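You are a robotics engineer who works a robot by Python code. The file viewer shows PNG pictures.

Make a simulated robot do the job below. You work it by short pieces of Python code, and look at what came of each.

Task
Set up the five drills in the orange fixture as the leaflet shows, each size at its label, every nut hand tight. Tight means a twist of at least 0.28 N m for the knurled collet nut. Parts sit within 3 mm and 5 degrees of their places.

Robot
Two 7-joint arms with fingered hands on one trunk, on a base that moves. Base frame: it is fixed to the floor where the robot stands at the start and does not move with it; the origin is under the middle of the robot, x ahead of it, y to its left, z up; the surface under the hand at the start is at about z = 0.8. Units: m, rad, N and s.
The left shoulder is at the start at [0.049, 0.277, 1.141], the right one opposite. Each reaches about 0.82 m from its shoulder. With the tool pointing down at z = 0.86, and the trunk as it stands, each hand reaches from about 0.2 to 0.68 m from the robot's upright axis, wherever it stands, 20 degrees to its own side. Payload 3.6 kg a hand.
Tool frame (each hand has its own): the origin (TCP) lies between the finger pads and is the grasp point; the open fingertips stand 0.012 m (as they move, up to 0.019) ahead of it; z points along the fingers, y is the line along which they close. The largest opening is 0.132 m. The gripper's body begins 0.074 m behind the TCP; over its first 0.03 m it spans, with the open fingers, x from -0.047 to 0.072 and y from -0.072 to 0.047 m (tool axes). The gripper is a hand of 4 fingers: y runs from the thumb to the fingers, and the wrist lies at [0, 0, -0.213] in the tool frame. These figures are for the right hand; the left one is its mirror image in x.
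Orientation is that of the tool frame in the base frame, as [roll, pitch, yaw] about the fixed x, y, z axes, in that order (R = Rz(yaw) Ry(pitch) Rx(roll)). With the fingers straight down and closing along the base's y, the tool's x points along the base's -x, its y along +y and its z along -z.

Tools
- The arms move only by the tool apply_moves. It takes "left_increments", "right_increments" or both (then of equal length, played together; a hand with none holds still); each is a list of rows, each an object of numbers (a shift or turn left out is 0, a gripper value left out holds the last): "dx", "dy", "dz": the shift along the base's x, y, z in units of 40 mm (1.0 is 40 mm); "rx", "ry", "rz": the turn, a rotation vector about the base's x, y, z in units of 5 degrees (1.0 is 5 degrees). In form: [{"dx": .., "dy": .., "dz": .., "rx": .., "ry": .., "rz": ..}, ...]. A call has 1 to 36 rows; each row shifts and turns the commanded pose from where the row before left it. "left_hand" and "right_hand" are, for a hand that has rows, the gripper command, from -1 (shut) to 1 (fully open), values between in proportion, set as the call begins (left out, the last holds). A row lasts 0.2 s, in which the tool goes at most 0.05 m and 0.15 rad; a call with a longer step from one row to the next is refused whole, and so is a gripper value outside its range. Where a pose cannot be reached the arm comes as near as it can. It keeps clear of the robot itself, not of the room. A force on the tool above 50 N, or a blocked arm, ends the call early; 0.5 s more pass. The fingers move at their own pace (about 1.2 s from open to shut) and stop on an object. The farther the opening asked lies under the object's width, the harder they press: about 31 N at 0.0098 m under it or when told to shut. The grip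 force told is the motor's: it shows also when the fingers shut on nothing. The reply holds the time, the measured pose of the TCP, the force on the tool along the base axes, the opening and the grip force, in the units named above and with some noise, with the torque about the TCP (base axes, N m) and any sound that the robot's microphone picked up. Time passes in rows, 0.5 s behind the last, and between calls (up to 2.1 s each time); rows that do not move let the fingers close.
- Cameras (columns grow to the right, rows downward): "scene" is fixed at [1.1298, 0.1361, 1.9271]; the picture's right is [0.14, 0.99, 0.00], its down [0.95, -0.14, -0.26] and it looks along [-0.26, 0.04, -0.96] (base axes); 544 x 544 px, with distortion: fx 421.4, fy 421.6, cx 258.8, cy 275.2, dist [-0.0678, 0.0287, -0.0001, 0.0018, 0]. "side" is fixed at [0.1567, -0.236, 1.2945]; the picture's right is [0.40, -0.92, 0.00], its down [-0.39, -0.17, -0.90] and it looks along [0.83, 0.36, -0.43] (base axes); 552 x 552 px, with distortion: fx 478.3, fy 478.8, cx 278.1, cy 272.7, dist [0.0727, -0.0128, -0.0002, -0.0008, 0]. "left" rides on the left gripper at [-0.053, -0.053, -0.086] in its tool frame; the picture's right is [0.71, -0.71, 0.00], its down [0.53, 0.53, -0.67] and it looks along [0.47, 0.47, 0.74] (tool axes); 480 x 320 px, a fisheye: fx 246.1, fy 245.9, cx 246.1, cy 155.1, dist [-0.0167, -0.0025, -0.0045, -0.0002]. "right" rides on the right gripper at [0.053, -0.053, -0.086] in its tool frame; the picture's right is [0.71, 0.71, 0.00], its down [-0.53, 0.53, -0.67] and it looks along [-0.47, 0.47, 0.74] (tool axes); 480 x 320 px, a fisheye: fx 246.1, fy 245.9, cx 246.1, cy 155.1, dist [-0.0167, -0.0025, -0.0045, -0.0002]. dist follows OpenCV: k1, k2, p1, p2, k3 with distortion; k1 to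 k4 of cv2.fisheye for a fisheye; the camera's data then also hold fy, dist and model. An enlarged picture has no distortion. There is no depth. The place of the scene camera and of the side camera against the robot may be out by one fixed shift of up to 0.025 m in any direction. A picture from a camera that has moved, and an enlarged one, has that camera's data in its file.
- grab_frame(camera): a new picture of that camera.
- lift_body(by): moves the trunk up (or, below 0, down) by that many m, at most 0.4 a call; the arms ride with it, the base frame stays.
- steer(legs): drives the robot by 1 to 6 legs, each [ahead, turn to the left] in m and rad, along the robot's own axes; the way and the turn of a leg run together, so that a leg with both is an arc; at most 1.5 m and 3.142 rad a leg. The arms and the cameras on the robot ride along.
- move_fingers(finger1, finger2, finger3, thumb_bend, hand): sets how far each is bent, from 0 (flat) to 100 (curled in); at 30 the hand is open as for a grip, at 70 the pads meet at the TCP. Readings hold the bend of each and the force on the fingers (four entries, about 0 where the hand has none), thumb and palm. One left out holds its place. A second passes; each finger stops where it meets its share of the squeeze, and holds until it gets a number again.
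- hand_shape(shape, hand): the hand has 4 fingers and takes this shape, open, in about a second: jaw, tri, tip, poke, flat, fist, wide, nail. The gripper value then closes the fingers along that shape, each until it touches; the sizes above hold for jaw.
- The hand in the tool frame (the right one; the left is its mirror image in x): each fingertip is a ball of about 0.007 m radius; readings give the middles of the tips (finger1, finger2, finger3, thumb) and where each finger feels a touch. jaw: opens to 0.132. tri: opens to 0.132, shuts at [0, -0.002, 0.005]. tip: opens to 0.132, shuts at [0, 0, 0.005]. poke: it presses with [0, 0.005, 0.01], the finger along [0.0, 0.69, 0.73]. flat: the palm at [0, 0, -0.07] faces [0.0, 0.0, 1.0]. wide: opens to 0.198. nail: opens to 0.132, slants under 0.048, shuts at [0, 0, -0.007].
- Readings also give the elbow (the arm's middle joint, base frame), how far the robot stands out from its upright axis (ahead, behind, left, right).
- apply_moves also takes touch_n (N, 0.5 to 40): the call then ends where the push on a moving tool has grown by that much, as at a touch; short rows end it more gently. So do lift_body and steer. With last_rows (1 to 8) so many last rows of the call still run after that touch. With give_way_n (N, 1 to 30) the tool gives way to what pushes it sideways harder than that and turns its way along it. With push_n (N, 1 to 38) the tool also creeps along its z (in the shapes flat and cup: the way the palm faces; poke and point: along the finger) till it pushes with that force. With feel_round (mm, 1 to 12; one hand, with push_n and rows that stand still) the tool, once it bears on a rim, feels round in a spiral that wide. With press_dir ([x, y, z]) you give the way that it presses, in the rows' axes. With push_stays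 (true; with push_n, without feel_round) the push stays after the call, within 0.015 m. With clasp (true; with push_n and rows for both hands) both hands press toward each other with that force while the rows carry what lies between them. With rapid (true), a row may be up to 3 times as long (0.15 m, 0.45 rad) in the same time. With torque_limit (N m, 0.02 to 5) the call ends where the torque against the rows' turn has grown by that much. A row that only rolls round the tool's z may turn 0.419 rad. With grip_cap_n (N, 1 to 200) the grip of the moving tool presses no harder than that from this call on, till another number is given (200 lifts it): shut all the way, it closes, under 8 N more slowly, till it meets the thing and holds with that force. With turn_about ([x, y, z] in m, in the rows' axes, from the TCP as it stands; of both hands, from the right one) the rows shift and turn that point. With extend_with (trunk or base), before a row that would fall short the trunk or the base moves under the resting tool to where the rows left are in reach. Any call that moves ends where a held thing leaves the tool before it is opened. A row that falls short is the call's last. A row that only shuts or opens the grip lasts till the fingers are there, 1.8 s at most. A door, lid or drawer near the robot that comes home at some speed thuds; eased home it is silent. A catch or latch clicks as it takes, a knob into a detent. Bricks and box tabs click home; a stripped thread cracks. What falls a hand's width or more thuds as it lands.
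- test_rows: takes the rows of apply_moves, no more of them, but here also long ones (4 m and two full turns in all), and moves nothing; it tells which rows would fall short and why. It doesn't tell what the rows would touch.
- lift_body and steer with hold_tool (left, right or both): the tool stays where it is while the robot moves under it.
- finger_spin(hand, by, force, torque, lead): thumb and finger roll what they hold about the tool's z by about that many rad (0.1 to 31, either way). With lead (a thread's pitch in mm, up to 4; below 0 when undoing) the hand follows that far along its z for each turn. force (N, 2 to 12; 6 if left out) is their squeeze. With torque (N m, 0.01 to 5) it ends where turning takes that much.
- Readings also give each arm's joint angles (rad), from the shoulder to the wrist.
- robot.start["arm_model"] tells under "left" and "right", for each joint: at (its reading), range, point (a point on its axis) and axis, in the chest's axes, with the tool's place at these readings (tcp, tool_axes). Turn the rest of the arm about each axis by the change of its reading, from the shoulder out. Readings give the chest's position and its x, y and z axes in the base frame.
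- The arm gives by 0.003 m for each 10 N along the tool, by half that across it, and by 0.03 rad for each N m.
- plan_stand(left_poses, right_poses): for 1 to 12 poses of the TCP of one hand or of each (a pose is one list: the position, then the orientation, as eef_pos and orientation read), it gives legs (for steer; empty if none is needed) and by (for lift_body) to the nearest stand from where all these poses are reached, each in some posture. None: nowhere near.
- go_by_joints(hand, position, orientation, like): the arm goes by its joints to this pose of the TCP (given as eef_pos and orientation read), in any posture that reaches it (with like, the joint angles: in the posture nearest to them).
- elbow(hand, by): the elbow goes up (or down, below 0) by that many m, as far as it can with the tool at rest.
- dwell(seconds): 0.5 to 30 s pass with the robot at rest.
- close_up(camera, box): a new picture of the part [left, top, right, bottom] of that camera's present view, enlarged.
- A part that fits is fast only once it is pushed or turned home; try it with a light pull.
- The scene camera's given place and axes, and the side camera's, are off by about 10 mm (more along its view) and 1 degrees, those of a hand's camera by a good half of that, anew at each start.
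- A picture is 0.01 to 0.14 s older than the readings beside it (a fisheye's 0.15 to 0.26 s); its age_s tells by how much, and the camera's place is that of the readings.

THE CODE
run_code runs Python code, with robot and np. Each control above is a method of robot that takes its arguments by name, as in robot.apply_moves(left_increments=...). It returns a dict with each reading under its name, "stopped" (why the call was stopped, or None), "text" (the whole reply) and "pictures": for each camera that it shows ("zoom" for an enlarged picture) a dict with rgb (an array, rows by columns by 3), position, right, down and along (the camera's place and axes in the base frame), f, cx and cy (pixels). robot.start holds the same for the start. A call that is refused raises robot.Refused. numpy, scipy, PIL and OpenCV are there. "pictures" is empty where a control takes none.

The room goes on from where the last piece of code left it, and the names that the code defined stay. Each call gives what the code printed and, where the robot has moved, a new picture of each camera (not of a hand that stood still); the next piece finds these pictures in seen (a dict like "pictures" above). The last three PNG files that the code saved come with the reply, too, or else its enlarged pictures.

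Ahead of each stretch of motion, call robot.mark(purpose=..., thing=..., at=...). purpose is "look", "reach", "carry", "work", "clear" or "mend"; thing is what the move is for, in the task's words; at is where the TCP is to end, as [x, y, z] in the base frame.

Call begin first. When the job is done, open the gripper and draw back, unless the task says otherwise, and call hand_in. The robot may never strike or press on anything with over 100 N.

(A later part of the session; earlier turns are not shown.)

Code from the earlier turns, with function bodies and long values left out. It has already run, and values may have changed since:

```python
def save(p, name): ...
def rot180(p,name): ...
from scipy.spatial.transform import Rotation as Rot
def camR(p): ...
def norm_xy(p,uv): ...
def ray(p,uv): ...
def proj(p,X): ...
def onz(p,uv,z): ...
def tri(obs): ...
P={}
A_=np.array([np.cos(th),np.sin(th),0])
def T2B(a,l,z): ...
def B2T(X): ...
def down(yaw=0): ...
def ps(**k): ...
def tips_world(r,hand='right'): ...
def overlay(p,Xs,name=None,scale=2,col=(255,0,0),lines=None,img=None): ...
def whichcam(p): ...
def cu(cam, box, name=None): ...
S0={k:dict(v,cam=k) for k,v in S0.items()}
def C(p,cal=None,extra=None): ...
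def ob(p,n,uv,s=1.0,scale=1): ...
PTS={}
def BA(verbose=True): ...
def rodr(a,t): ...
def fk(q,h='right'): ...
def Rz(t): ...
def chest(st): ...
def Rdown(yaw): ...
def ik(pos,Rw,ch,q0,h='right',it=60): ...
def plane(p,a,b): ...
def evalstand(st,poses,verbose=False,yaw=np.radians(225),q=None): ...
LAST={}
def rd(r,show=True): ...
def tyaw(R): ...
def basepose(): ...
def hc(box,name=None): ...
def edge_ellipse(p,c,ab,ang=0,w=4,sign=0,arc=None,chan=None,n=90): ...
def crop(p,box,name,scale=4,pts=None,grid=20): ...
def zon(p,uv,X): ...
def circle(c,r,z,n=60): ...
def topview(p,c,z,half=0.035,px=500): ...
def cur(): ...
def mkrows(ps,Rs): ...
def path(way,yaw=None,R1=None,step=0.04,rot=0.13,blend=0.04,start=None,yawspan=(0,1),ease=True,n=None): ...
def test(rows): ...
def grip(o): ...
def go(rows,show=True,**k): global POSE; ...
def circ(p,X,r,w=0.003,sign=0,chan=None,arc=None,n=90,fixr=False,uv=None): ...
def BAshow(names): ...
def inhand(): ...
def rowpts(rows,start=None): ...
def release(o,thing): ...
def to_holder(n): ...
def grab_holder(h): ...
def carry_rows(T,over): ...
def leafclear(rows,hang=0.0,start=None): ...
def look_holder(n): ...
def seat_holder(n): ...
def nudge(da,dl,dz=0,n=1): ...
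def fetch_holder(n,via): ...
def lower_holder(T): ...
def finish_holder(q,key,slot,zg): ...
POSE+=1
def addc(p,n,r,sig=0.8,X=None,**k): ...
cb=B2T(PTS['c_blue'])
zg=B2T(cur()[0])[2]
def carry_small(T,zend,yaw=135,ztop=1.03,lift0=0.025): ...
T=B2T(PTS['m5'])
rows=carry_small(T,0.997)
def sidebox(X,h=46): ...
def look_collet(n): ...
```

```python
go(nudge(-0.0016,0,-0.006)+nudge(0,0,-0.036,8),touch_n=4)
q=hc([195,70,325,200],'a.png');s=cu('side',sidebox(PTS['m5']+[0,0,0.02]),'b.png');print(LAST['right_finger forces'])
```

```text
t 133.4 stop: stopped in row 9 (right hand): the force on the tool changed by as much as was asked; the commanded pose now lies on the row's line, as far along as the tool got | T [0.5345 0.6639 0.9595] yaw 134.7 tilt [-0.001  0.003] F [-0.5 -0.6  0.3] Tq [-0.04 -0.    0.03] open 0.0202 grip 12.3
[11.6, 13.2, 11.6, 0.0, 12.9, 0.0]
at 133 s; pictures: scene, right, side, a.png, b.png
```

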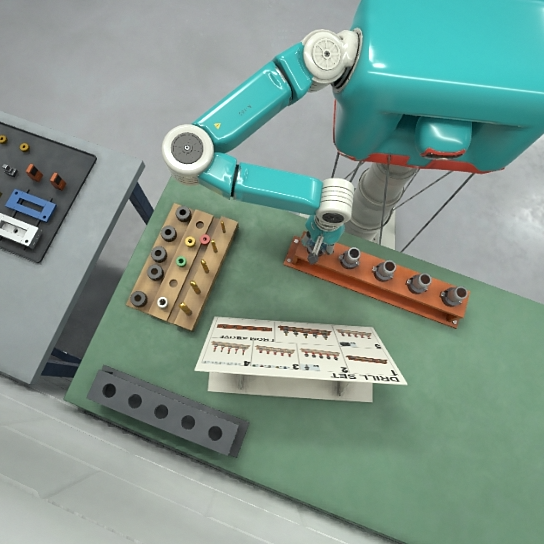

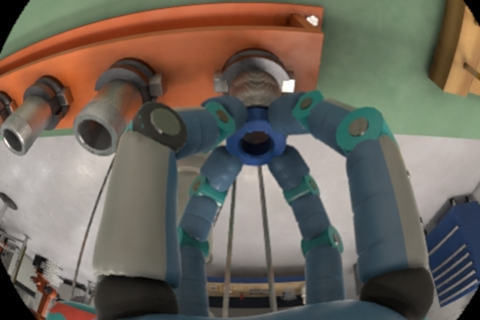

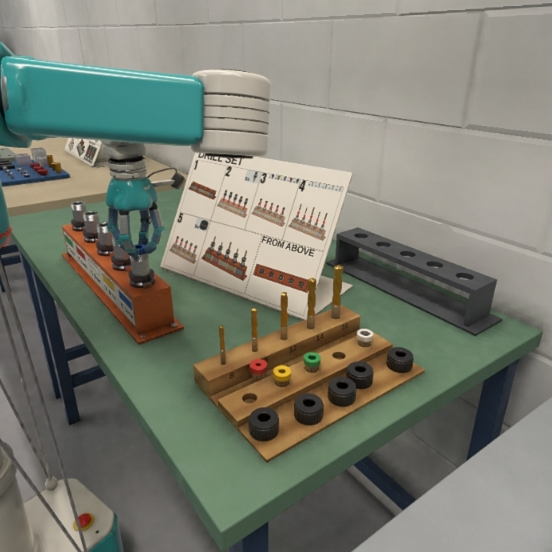

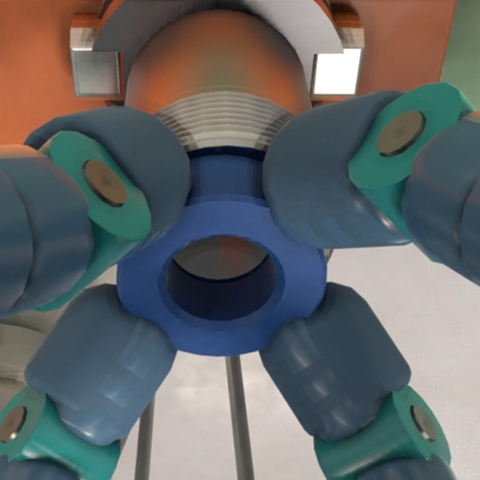

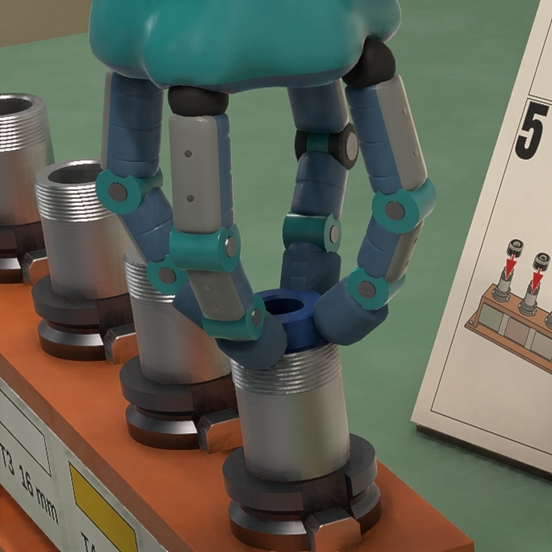

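```python
def fetch_collet(n,thing,yaw=135,zup=1.02):
    cb=B2T(PTS[n]);c=B2T(cur()[0])
    rows=path([(c[0],c[1],zup),(cb[0],cb[1],zup),(cb[0],cb[1],0.872)],yaw=yaw,blend=0.045,yawspan=(0.1,0.75));test(rows+nudge(0,0,-0.035));assert leafclear(rows,0.012)>0.025
    robot.mark(purpose='reach',thing=thing,at=list(T2B(cb[0],cb[1],0.842)))
    go(rows);go(path([(cb[0],cb[1],0.8425)],yaw=yaw,n=2))
    c=B2T(cur()[0]);assert abs(c[2]-0.8425)<0.0022 and np.linalg.norm(c[:2]-cb[:2])<0.004,c
    go([{}],right_hand=-1,grip_cap_n=12);print(LAST['right_finger forces'],inhand())
    assert 0.017<LAST['right_opening']<0.027
def carry_collet(n,thing,yaw=135):
    T=B2T(PTS[n]);rows=carry_small(T,0.997,yaw);test(rows+nudge(0,0,-0.04));assert leafclear(rows,0.04)>0.025
    robot.mark(purpose='carry',thing=thing,at=list(T2B(T[0],T[1],0.96)))
    go(rows);look_collet(n)
release(0.046,'blue collet')
fetch_collet('c_white','white collet')
carry_collet('m3','white collet to T3')
```

```text
t 134.7 stop: None | T [0.534  0.6643 0.96  ] yaw 134.7 tilt [-0.002  0.004] F [ 0.1  0.3 -0.2] Tq [ 0.01 -0.03 -0.02] open 0.0449 grip 0.0
18 rows: every row is in reach
right fingertips at the last pose, as now bent (base frame): [[0.87, -0.13, 0.831], [0.834, -0.109, 0.83], [0.855, -0.073, 0.829], [0.89, -0.093, 0.831]]
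t 138.7 stop: None | T [0.7956 0.3427 0.8703] yaw 134.7 tilt [ 0.    -0.005] F [-0.3 -0.1 -0.5] Tq [-0.    0.01 -0.01] open 0.0451 grip 0.1
t 139.4 stop: None | T [0.8001 0.3397 0.8425] yaw 135.3 tilt [0.007 0.   ] F [ 0.1 -0.5  0.2] Tq [-0.02  0.02  0.02] open 0.0451 grip 0.1
t 140.7 stop: None | T [0.8001 0.3393 0.8429] yaw 135.3 tilt [0.007 0.   ] F [-0.2 -0.1  0.6] Tq [ 0.01  0.   -0.01] open 0.0229 grip 8.3
[1.4, 0.5, 1.0, 0.1, 1.0, 0.0] [-0.001   0.0011  0.    ]
24 rows: every row is in reach
right fingertips at the last pose, as now bent (base frame): [[0.887, 0.448, 0.951], [0.863, 0.46, 0.952], [0.877, 0.484, 0.952], [0.899, 0.47, 0.951]]
t 145.8 stop: None | T [0.5325 0.8429 0.9992] yaw 135.2 tilt [-0.003  0.004] F [ 0.4 -0.   0.4] Tq [ 0.01  0.   -0.01] open 0.0215 grip 9.5
collet by fingers [0.5322 0.8429 0.9992] [9.1, 10.2, 10.6, 0.1, 9.9, 0.0]
mouth [0.5325 0.8416 0.9485] 0.011502453829186063 41 [0.5312 0.8426 0.9485]
at 146 s; pictures: scene, right, side, a.png, b.png
```

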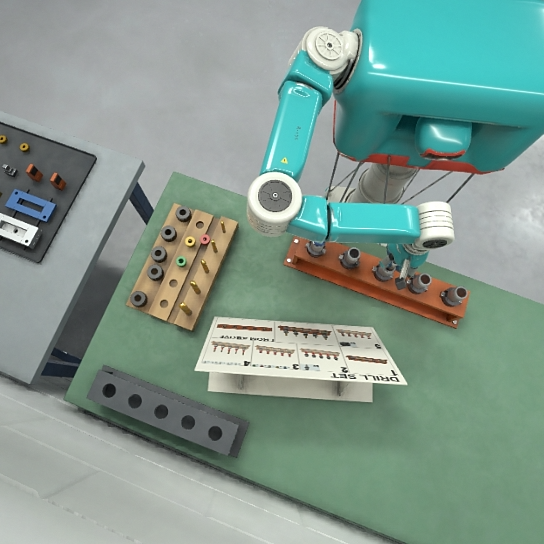

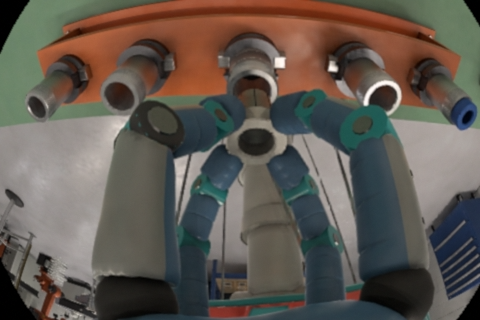

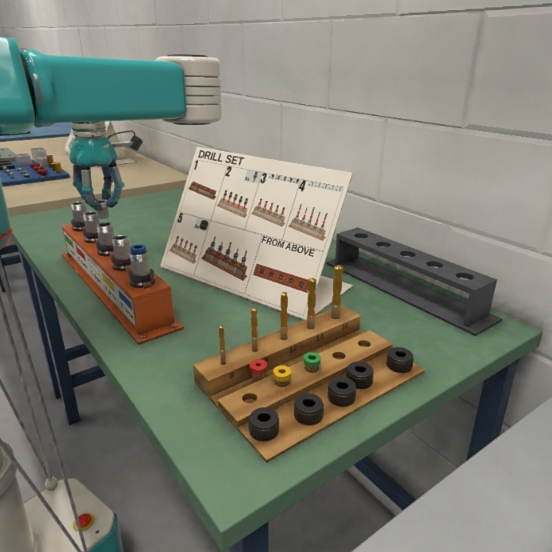

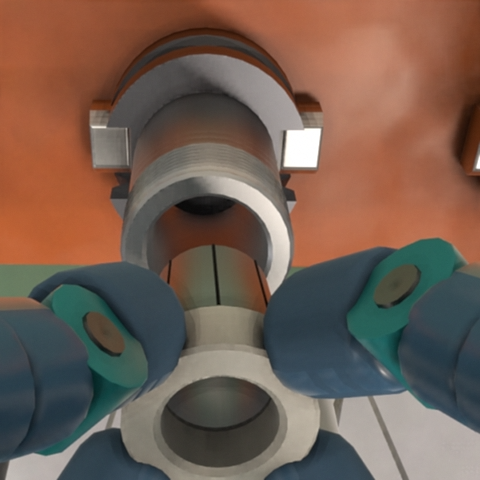

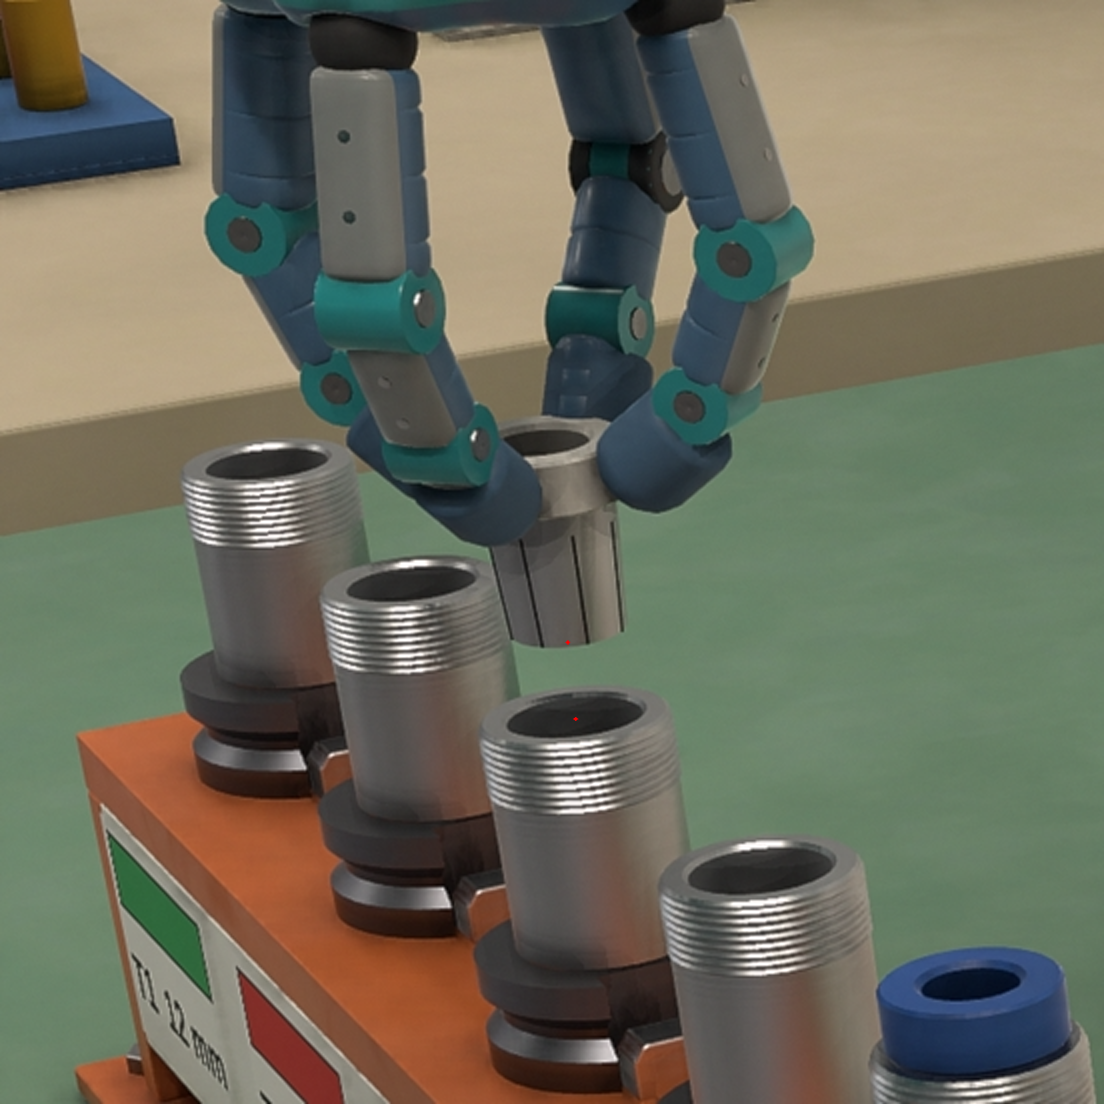

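```python
def seat_collet(n,da,dl):
    z=B2T(cur()[0])[2]
    go(nudge(da,dl,-0.006)+nudge(0,0,0.9555-z+0.006,8),touch_n=4)
    q=hc([195,70,325,200],'a.png');s=cu('side',sidebox(PTS[n]+[0,0,0.02]),'b.png')
    return B2T(cur()[0])[2]<0.9625
print(seat_collet('m3',-0.0005,0.0003))
```

```text
t 148.3 stop: stopped in row 9 (right hand): the force on the tool changed by as much as was asked; the commanded pose now lies on the row's line, as far along as the tool got | T [0.5327 0.8421 0.958 ] yaw 135.2 tilt [-0.005  0.005] F [-1.3 -0.1  2. ] Tq [-0.01  0.05  0.  ] open 0.0212 grip 11.4
True
at 148 s; pictures: scene, right, side, a.png, b.png
```

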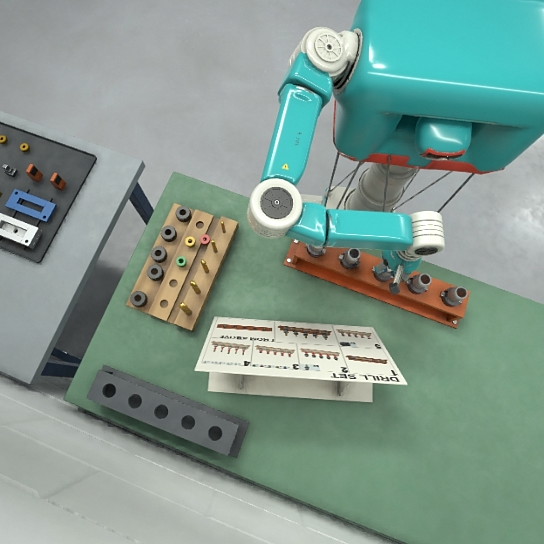

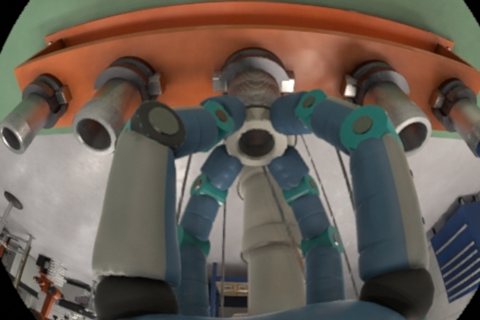

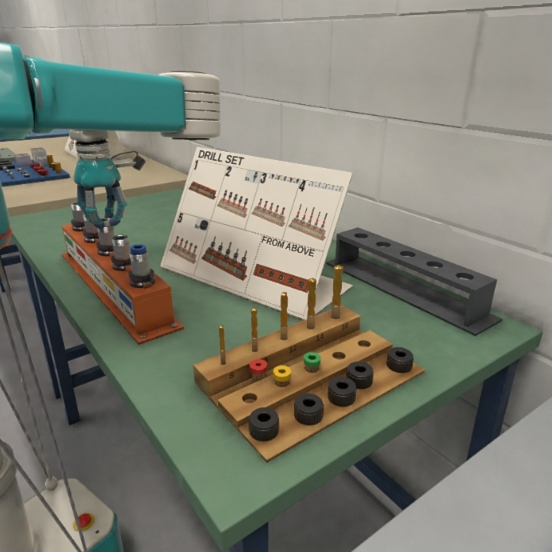

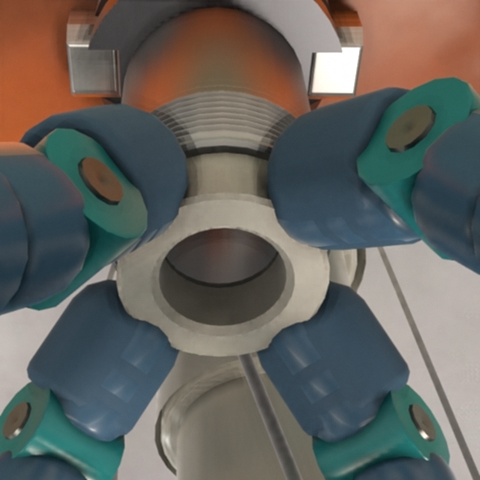

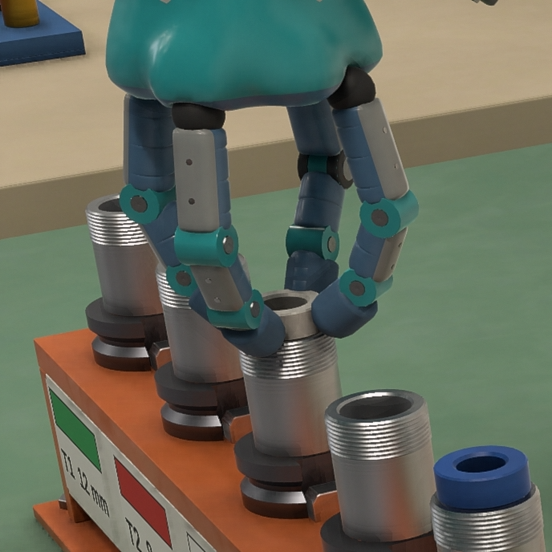

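```python
release(0.046,'white collet')
fetch_collet('c_green','green collet')
if max(LAST['right_finger forces'])<4: go([{}])
carry_collet('m1','green collet to T1')
```

```text
t 149.5 stop: None | T [0.5347 0.842  0.9579] yaw 135.2 tilt [-0.005  0.005] F [-0.1 -0.   0. ] Tq [-0.04  0.03 -0.02] open 0.0447 grip 0.0
21 rows: every row is in reach
right fingertips at the last pose, as now bent (base frame): [[0.765, -0.069, 0.832], [0.729, -0.049, 0.832], [0.75, -0.013, 0.831], [0.787, -0.033, 0.832]]
t 153.8 stop: None | T [0.6791 0.3406 0.8709] yaw 134.7 tilt [ 0.002 -0.007] F [ 0.4  0.1 -0.4] Tq [-0.    0.02  0.02] open 0.0452 grip 0.1
t 154.6 stop: None | T [0.6767 0.338  0.8441] yaw 135.2 tilt [-0.002  0.003] F [-0.2 -0.2 -0.2] Tq [ 0.    0.01 -0.03] open 0.0452 grip 0.0
t 155.9 stop: None | T [0.6769 0.3387 0.8441] yaw 135.2 tilt [-0.     0.004] F [ 1.4  1.2 -0.3] Tq [ 0.06 -0.   -0.01] open 0.0216 grip 8.5
[6.0, 5.8, 6.3, 0.0, 8.6, 0.1] [ 0.0006 -0.0008  0.    ]
27 rows: every row is in reach
right fingertips at the last pose, as now bent (base frame): [[0.973, 0.608, 0.951], [0.952, 0.621, 0.951], [0.964, 0.642, 0.95], [0.986, 0.63, 0.95]]
t 161.6 stop: None | T [0.5305 1.0253 0.9998] yaw 135.2 tilt [-0.002  0.003] F [-0.6 -0.6 -0.8] Tq [ 0.   -0.01  0.  ] open 0.0204 grip 11.6
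collet by fingers [0.5308 1.0248 0.9998] [11.2, 10.3, 11.7, 0.1, 12.2, 0.1]
mouth [0.5303 1.023  0.949 ] 0.0117494509230286 37 [0.53   1.0225 0.949 ]
at 162 s; pictures: scene, right, side, a.png, b.png
```

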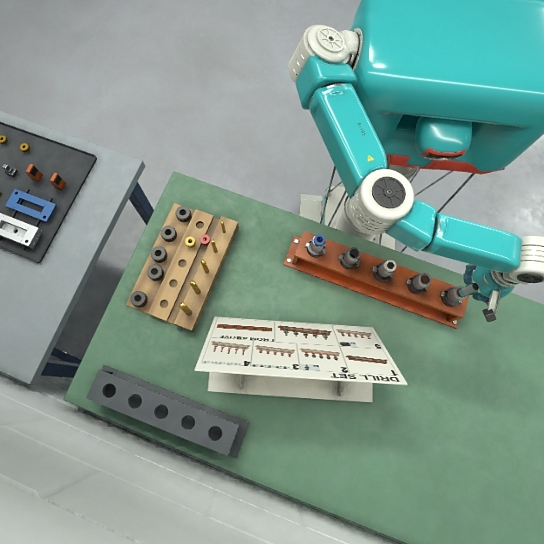

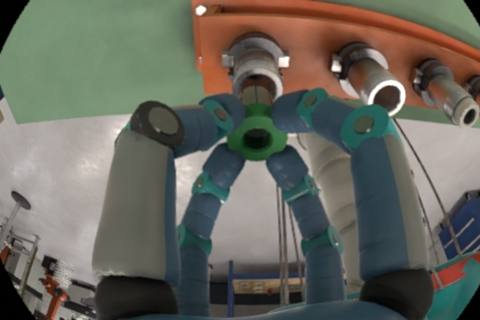

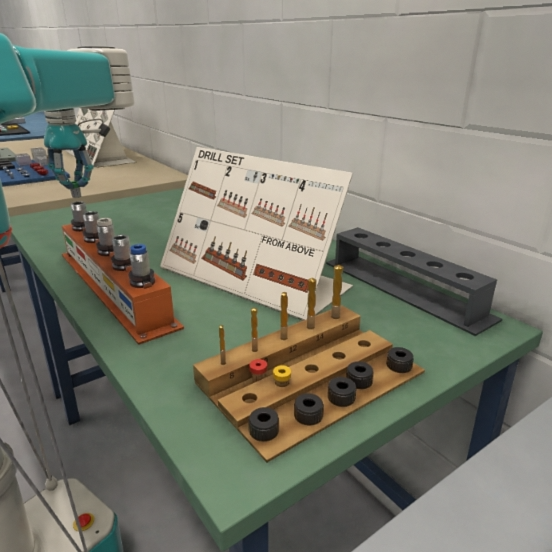

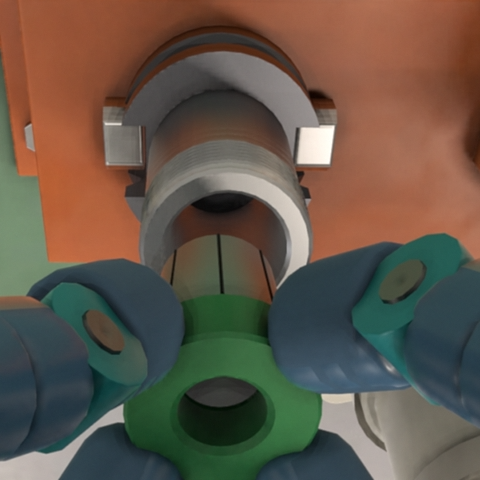

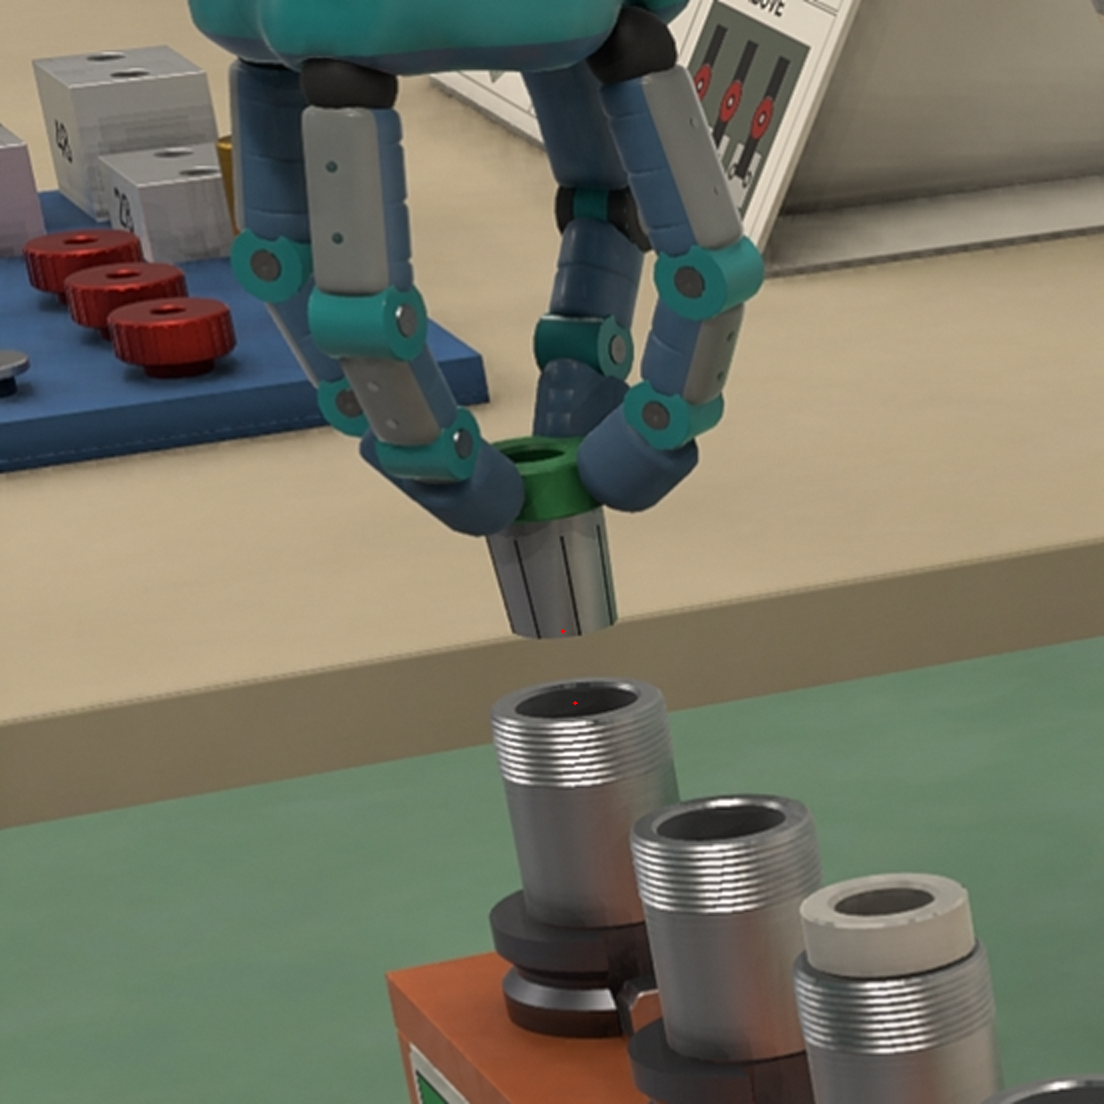

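```python
ok=seat_collet('m1',-0.0005,-0.001);print(ok)
```

```text
t 164.0 stop: stopped in row 9 (right hand): the force on the tool changed by as much as was asked; the commanded pose now lies on the row's line, as far along as the tool got | T [0.5298 1.0226 0.9607] yaw 135.2 tilt [-0.002  0.003] F [1.1 0.4 1.1] Tq [-0.03  0.01 -0.02] open 0.0205 grip 11.8
True
at 164 s; pictures: scene, right, side, a.png, b.png
```

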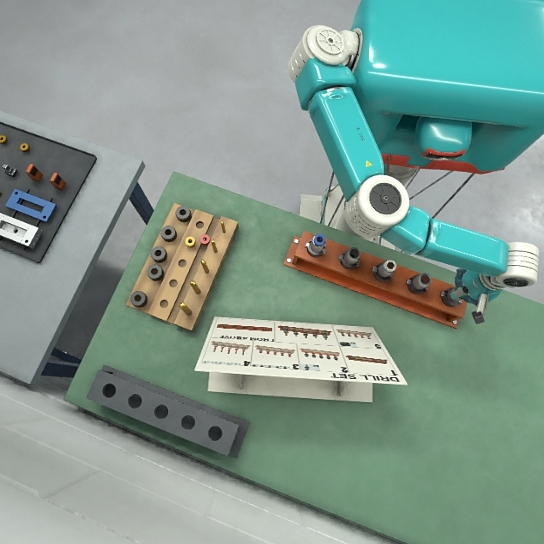

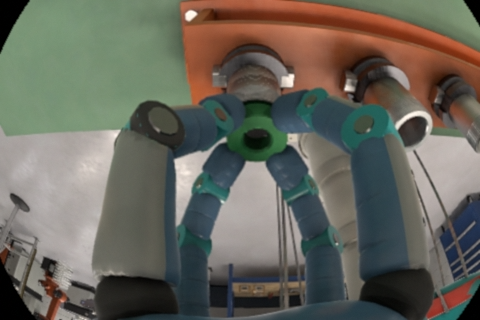

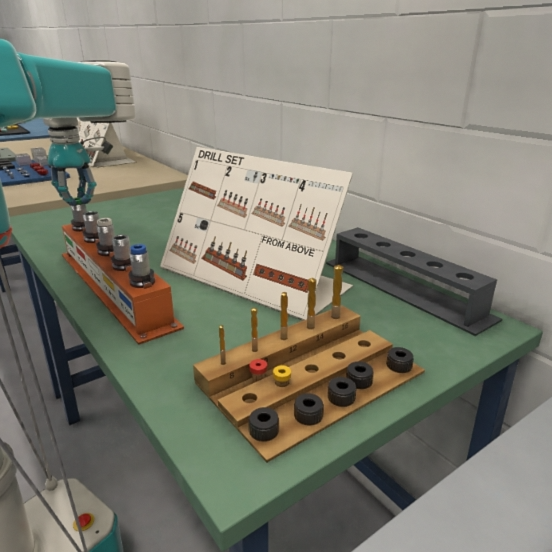

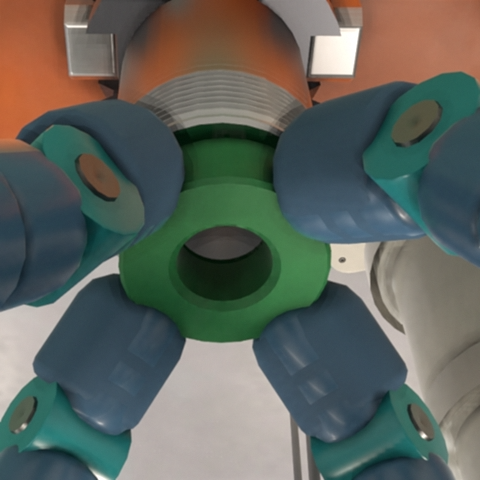

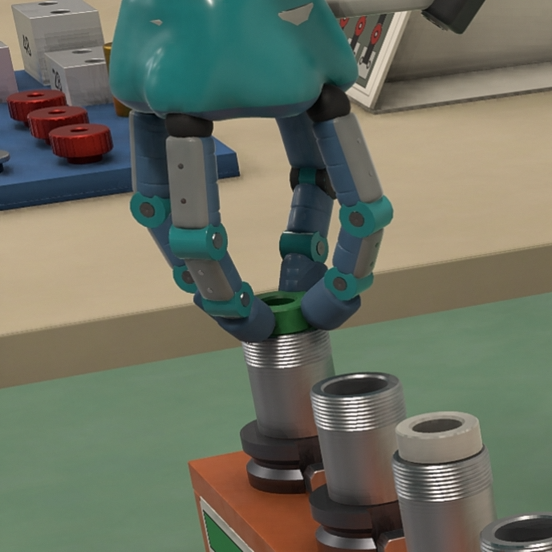

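```python
def camdir(): return (tyaw(cur()[1])+225)%360
def near_arc(h):
    d=camdir();return lambda t: abs((t-d+180)%360-180)<h
def look_collet(n):
    p,R=cur();print('collet by fingers',B2T(p+R@inhand()),LAST['right_finger forces'])
    q=hc([195,30,325,160]);P['rh_'+n]=q
    u,Y,r,px=circ(q,PTS[n],0.0115,0.003,1,arc=near_arc(100));print('mouth',B2T(Y),r,len(px),B2T(PTS[n]))
    Z=p+R@(inhand()+[0,0,zg-0.807])
    u,Y2,r,px2=circ(q,Z,0.0097,0.003,0,arc=near_arc(55),fixr=True,n=120);print('collet foot',B2T(Y2),len(px2),'shift',B2T(Y-Y2)[:2])
    crop(q,(100,130,360,400),'a.png',3,list(px)+list(px2))
    s=cu('side',sidebox(PTS[n]+[0,0,0.03]));overlay(C(s),[PTS[n],Z],'b.png')
release(0.046,'green collet')
fetch_collet('c_yel','yellow collet',yaw=75)
zg=B2T(cur()[0])[2]
if max(LAST['right_finger forces'])<4: go([{}])
carry_collet('m4','yellow collet to T4',yaw=90)
```

```text
t 165.1 stop: None | T [0.5288 1.0227 0.96  ] yaw 135.2 tilt [-0.002  0.003] F [-0.1  0.3 -1.1] Tq [ 0.    0.01 -0.01] open 0.0461 grip 0.0
25 rows: every row is in reach
right fingertips at the last pose, as now bent (base frame): [[0.686, -0.032, 0.831], [0.686, 0.009, 0.831], [0.727, 0.009, 0.831], [0.728, -0.033, 0.831]]
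t 170.5 stop: None | T [0.6175 0.3424 0.8741] yaw 74.8 tilt [ 0.001 -0.002] F [-0.2  0.2 -0.4] Tq [-0.   -0.01  0.01] open 0.0462 grip 0.0
t 171.4 stop: None | T [0.6178 0.3406 0.8411] yaw 74.8 tilt [ 0.001 -0.002] F [ 0.  -0.7 -0.2] Tq [ 0.    0.   -0.04] open 0.0462 grip 0.0
t 173.0 stop: None | T [0.6181 0.3404 0.841 ] yaw 74.8 tilt [ 0.002 -0.003] F [ 1.  0. -1.] Tq [0.01 0.02 0.  ] open 0.0223 grip 8.5
[7.5, 7.4, 7.8, 0.0, 8.4, 0.0] [-0.0006 -0.0003  0.    ]
20 rows: every row is in reach
right fingertips at the last pose, as now bent (base frame): [[0.827, 0.371, 0.951], [0.819, 0.395, 0.951], [0.844, 0.402, 0.951], [0.85, 0.378, 0.951]]
t 177.3 stop: None | T [0.5324 0.7506 0.997 ] yaw 90.2 tilt [-0.003  0.004] F [ 0.4 -0.2 -0.4] Tq [ 0.01  0.02 -0.04] open 0.0225 grip 11.5
collet by fingers [0.5329 0.7512 0.997 ] [10.3, 10.1, 11.1, 0.1, 10.8, 0.1]
mouth [0.532  0.7529 0.9486] 0.011492622652408723 38 [0.5313 0.7527 0.9486]
collet foot [0.5313 0.7507 0.963 ] 34 shift [0.0007 0.0022]
at 177 s; pictures: scene, right, side, a.png, b.png
```

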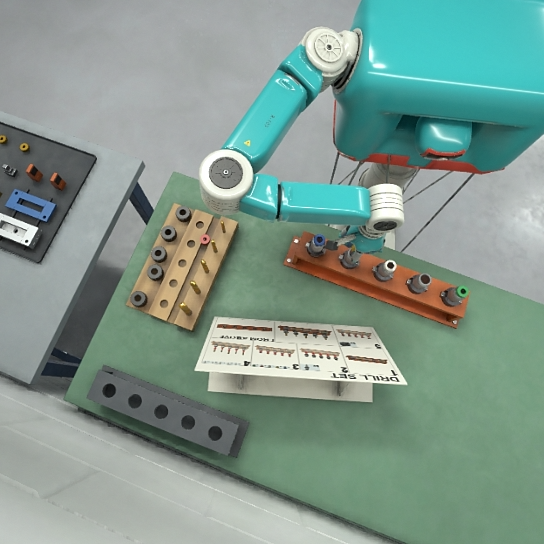

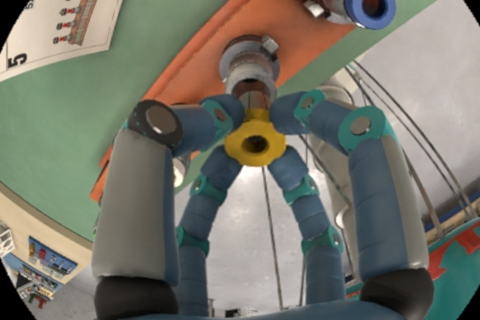

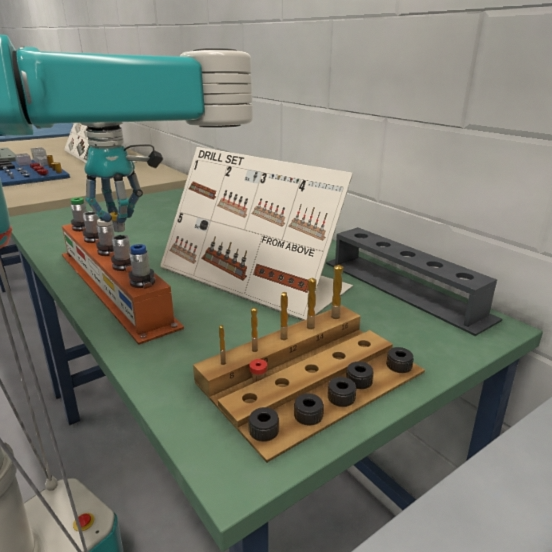

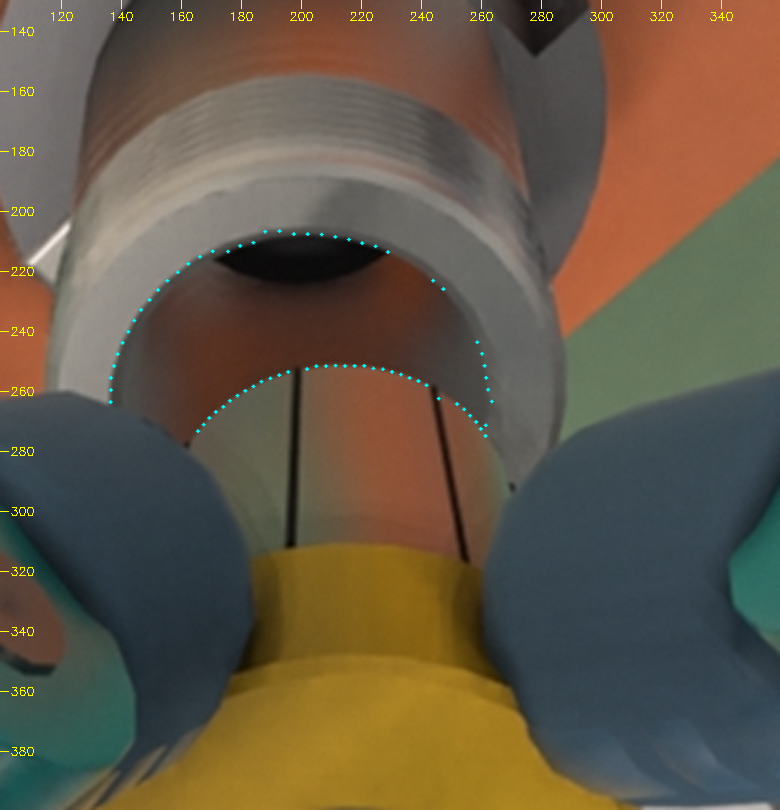

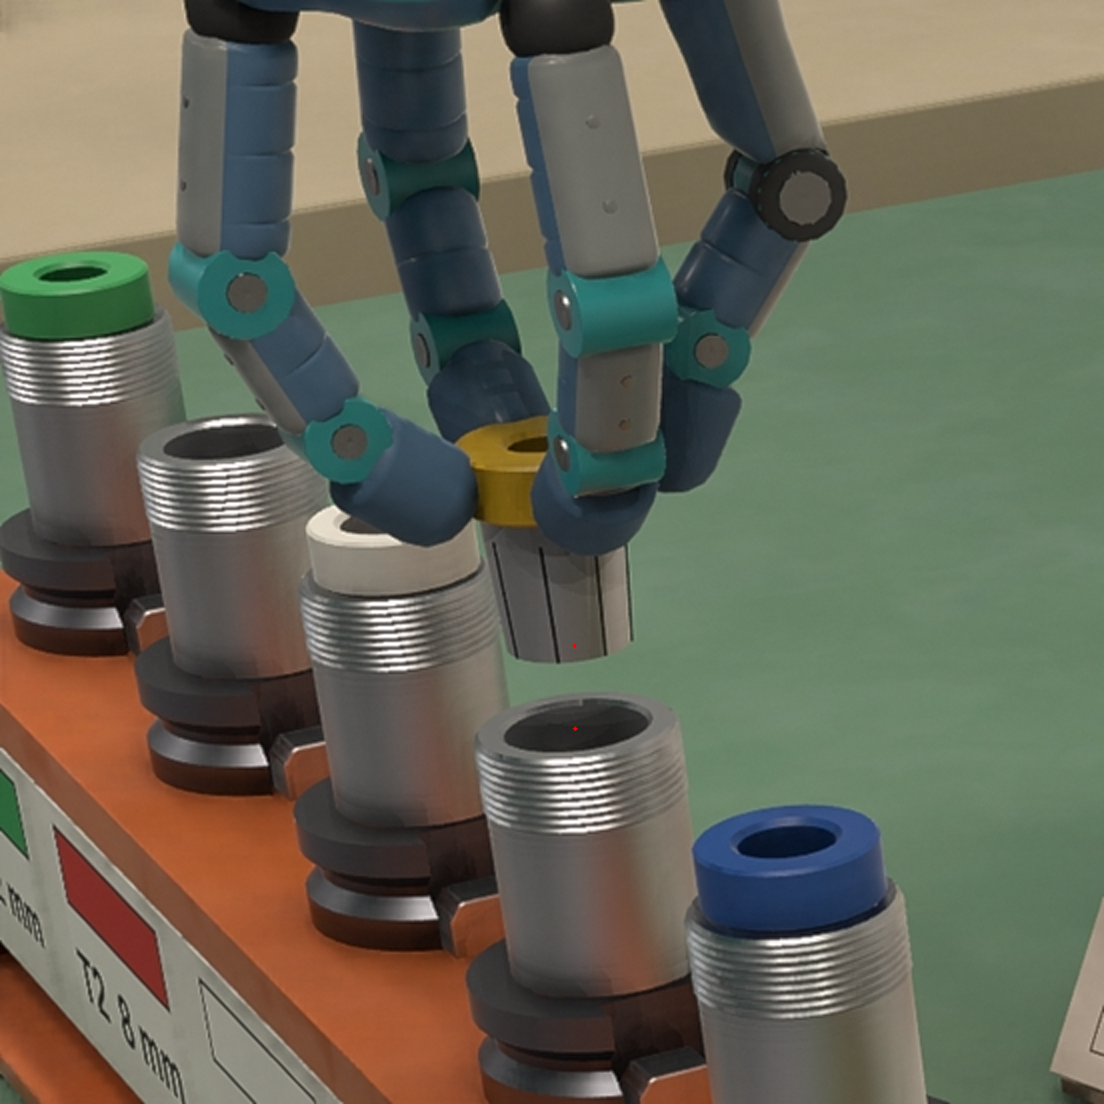

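```python
ok=seat_collet('m4',0.0004,0.002);print(ok)
```

```text
t 179.8 stop: stopped in row 9 (right hand): the force on the tool changed by as much as was asked; the commanded pose now lies on the row's line, as far along as the tool got | T [0.5327 0.7527 0.9589] yaw 90.2 tilt [-0.003  0.004] F [ 0.1 -1.2  0.4] Tq [-0.    0.04 -0.01] open 0.0229 grip 11.7
True
at 180 s; pictures: scene, right, side, a.png, b.png
```

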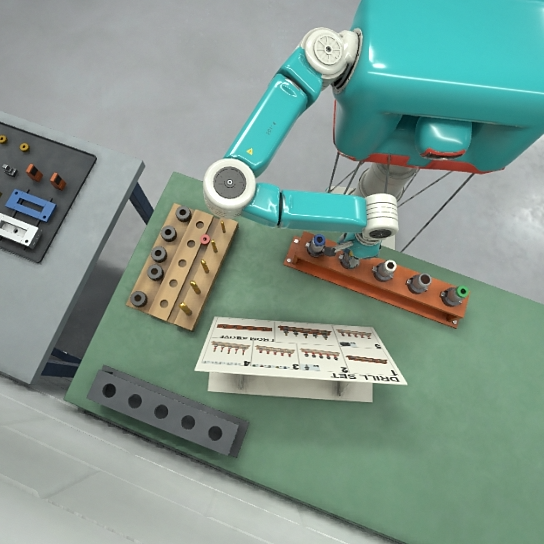

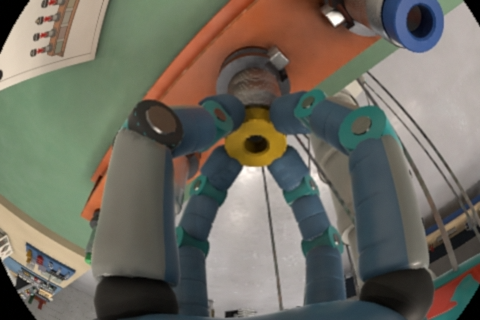

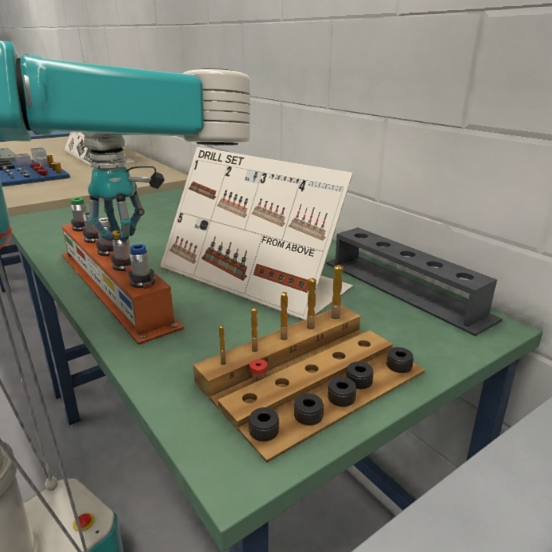

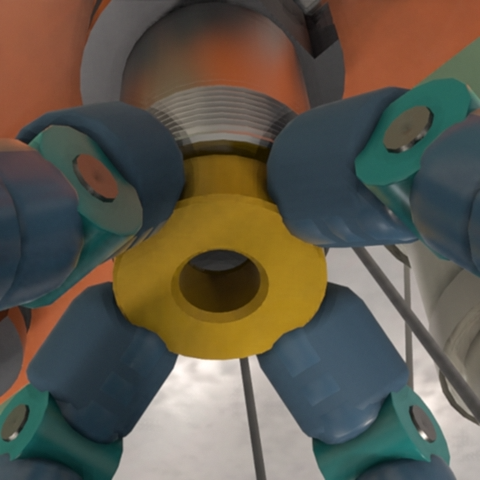

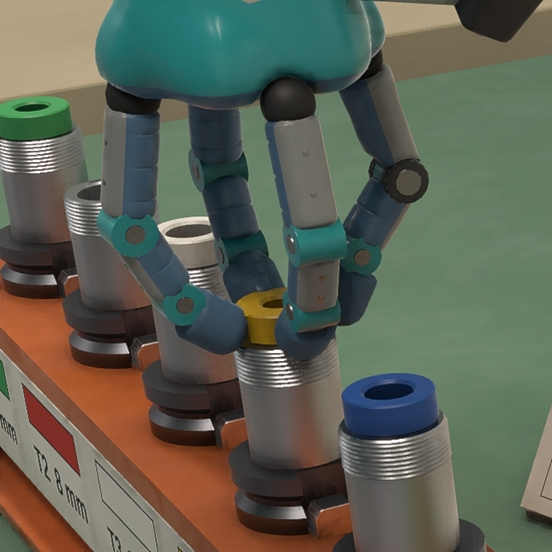

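```python
release(0.046,'yellow collet')
cb=B2T(PTS['c_red']);c=B2T(cur()[0])
rows=path([(c[0],c[1],1.02),(cb[0],cb[1]+0.02,1.0),(cb[0],cb[1],0.965)],yaw=90,blend=0.04);test(rows)
robot.mark(purpose='reach',thing='red collet',at=list(T2B(cb[0],cb[1],0.842)))
go(rows)
POSE+=1;rd(robot.hand_shape(shape='tip',hand='right'));print(LAST['right_fingertips'],LAST['right_bend'])
s=cu('side',[160,190,360,390],'a.png');P['sd_tip']=s
```

```text
t 181.0 stop: None | T [0.5335 0.7525 0.9583] yaw 90.2 tilt [-0.003  0.004] F [ 0.5 -0.5  0.6] Tq [-0.04  0.   -0.01] open 0.046 grip 0.1
14 rows: every row is in reach
right fingertips at the last pose, as now bent (base frame): [[0.691, 0.003, 0.959], [0.68, 0.043, 0.959], [0.72, 0.053, 0.959], [0.731, 0.014, 0.959]]
t 184.8 stop: None | T [0.5993 0.3738 0.9628] yaw 90.2 tilt [ 0.002 -0.002] F [-0.1 -0.  -0.1] Tq [ 0.01 -0.02  0.  ] open 0.0463 grip 0.1
t 185.7 stop: None | T [0.5993 0.3738 0.9631] yaw 90.2 tilt [ 0.002 -0.002] F [0.6 0.8 0.4] Tq [0.   0.   0.04] open 0.1288 grip 0.1
[[0.0943, 0.0001, -0.007], [0.0008, 0.0716, 0.0062], [-0.093, 0.0001, -0.0056], [0.0002, -0.0722, 0.0056]] [8.0, 30.0, 9.0, 32.0]
at 186 s; pictures: scene, right, side, a.png
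```

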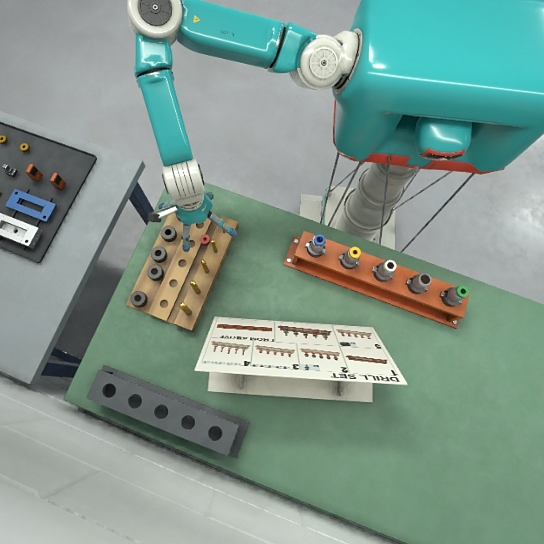

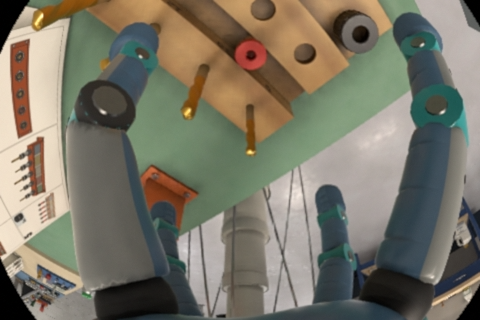

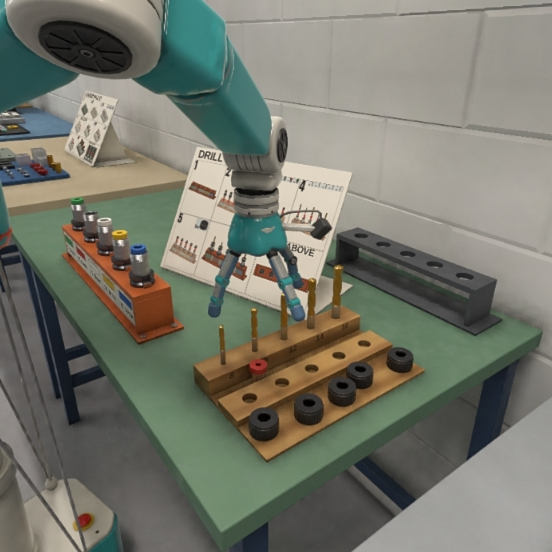

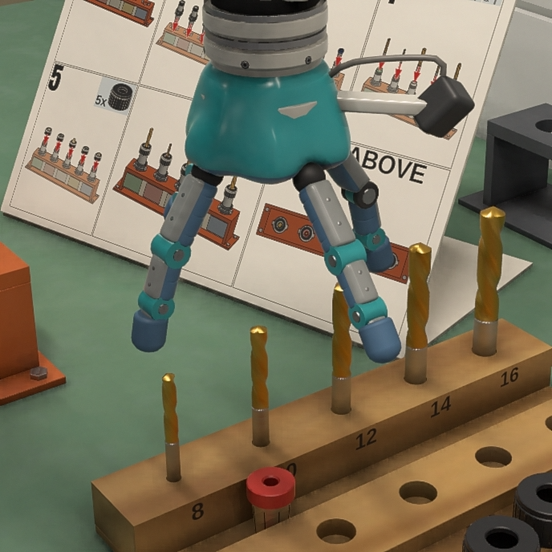

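```python
Rt=Rot.from_rotvec(A_*np.radians(5)).as_matrix()@Rdown(np.radians(94))
print('tool z in table axes',B2T(Rt[:,2]))
def tcp_for(tip,R): return B2T(T2B(*tip)-R@np.array([0,0,0.005]))
g_=tcp_for((cb[0],cb[1],0.8378),Rt);print(g_)
rows=path([(g_[0],g_[1],0.872)],yaw=94,R1=Rt,step=0.02);test(rows)
go(rows,right_hand=grip(0.042));print(LAST['right_fingertips'],[B2T(t) for t in tips_world(LAST)])
q=hc([150,0,370,220],'a.png')
s=cu('side',[205,270,325,390],'b.png')
cu('scene',[160,190,251,281],'c.png');
```

```text
tool z in table axes [-0.      0.0872 -0.9962]
[0.5986 0.3751 0.8428]
7 rows: every row is in reach
right fingertips at the last pose, as now bent (base frame): [[0.664, -0.055, 0.872], [0.641, 0.062, 0.867], [0.746, 0.113, 0.887], [0.77, -0.001, 0.867]]
t 187.6 stop: None | T [0.5966 0.3793 0.8727] yaw 93.6 tilt [-0.006  0.087] F [ 0.3 -0.2  0. ] Tq [ 0.   -0.01  0.01] open 0.0452 grip 7.0
[[0.0961, 0.0, -0.009], [0.0004, 0.0249, 0.0051], [-0.0938, 0.0004, -0.008], [-0.0001, -0.0314, 0.0048]] [array([0.6026, 0.283 , 0.8733]), array([0.5717, 0.3778, 0.8676]), array([0.5903, 0.4719, 0.8888]), array([0.6279, 0.3818, 0.8679])]
at 188 s; pictures: scene, right, side, a.png, b.png, c.png
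```

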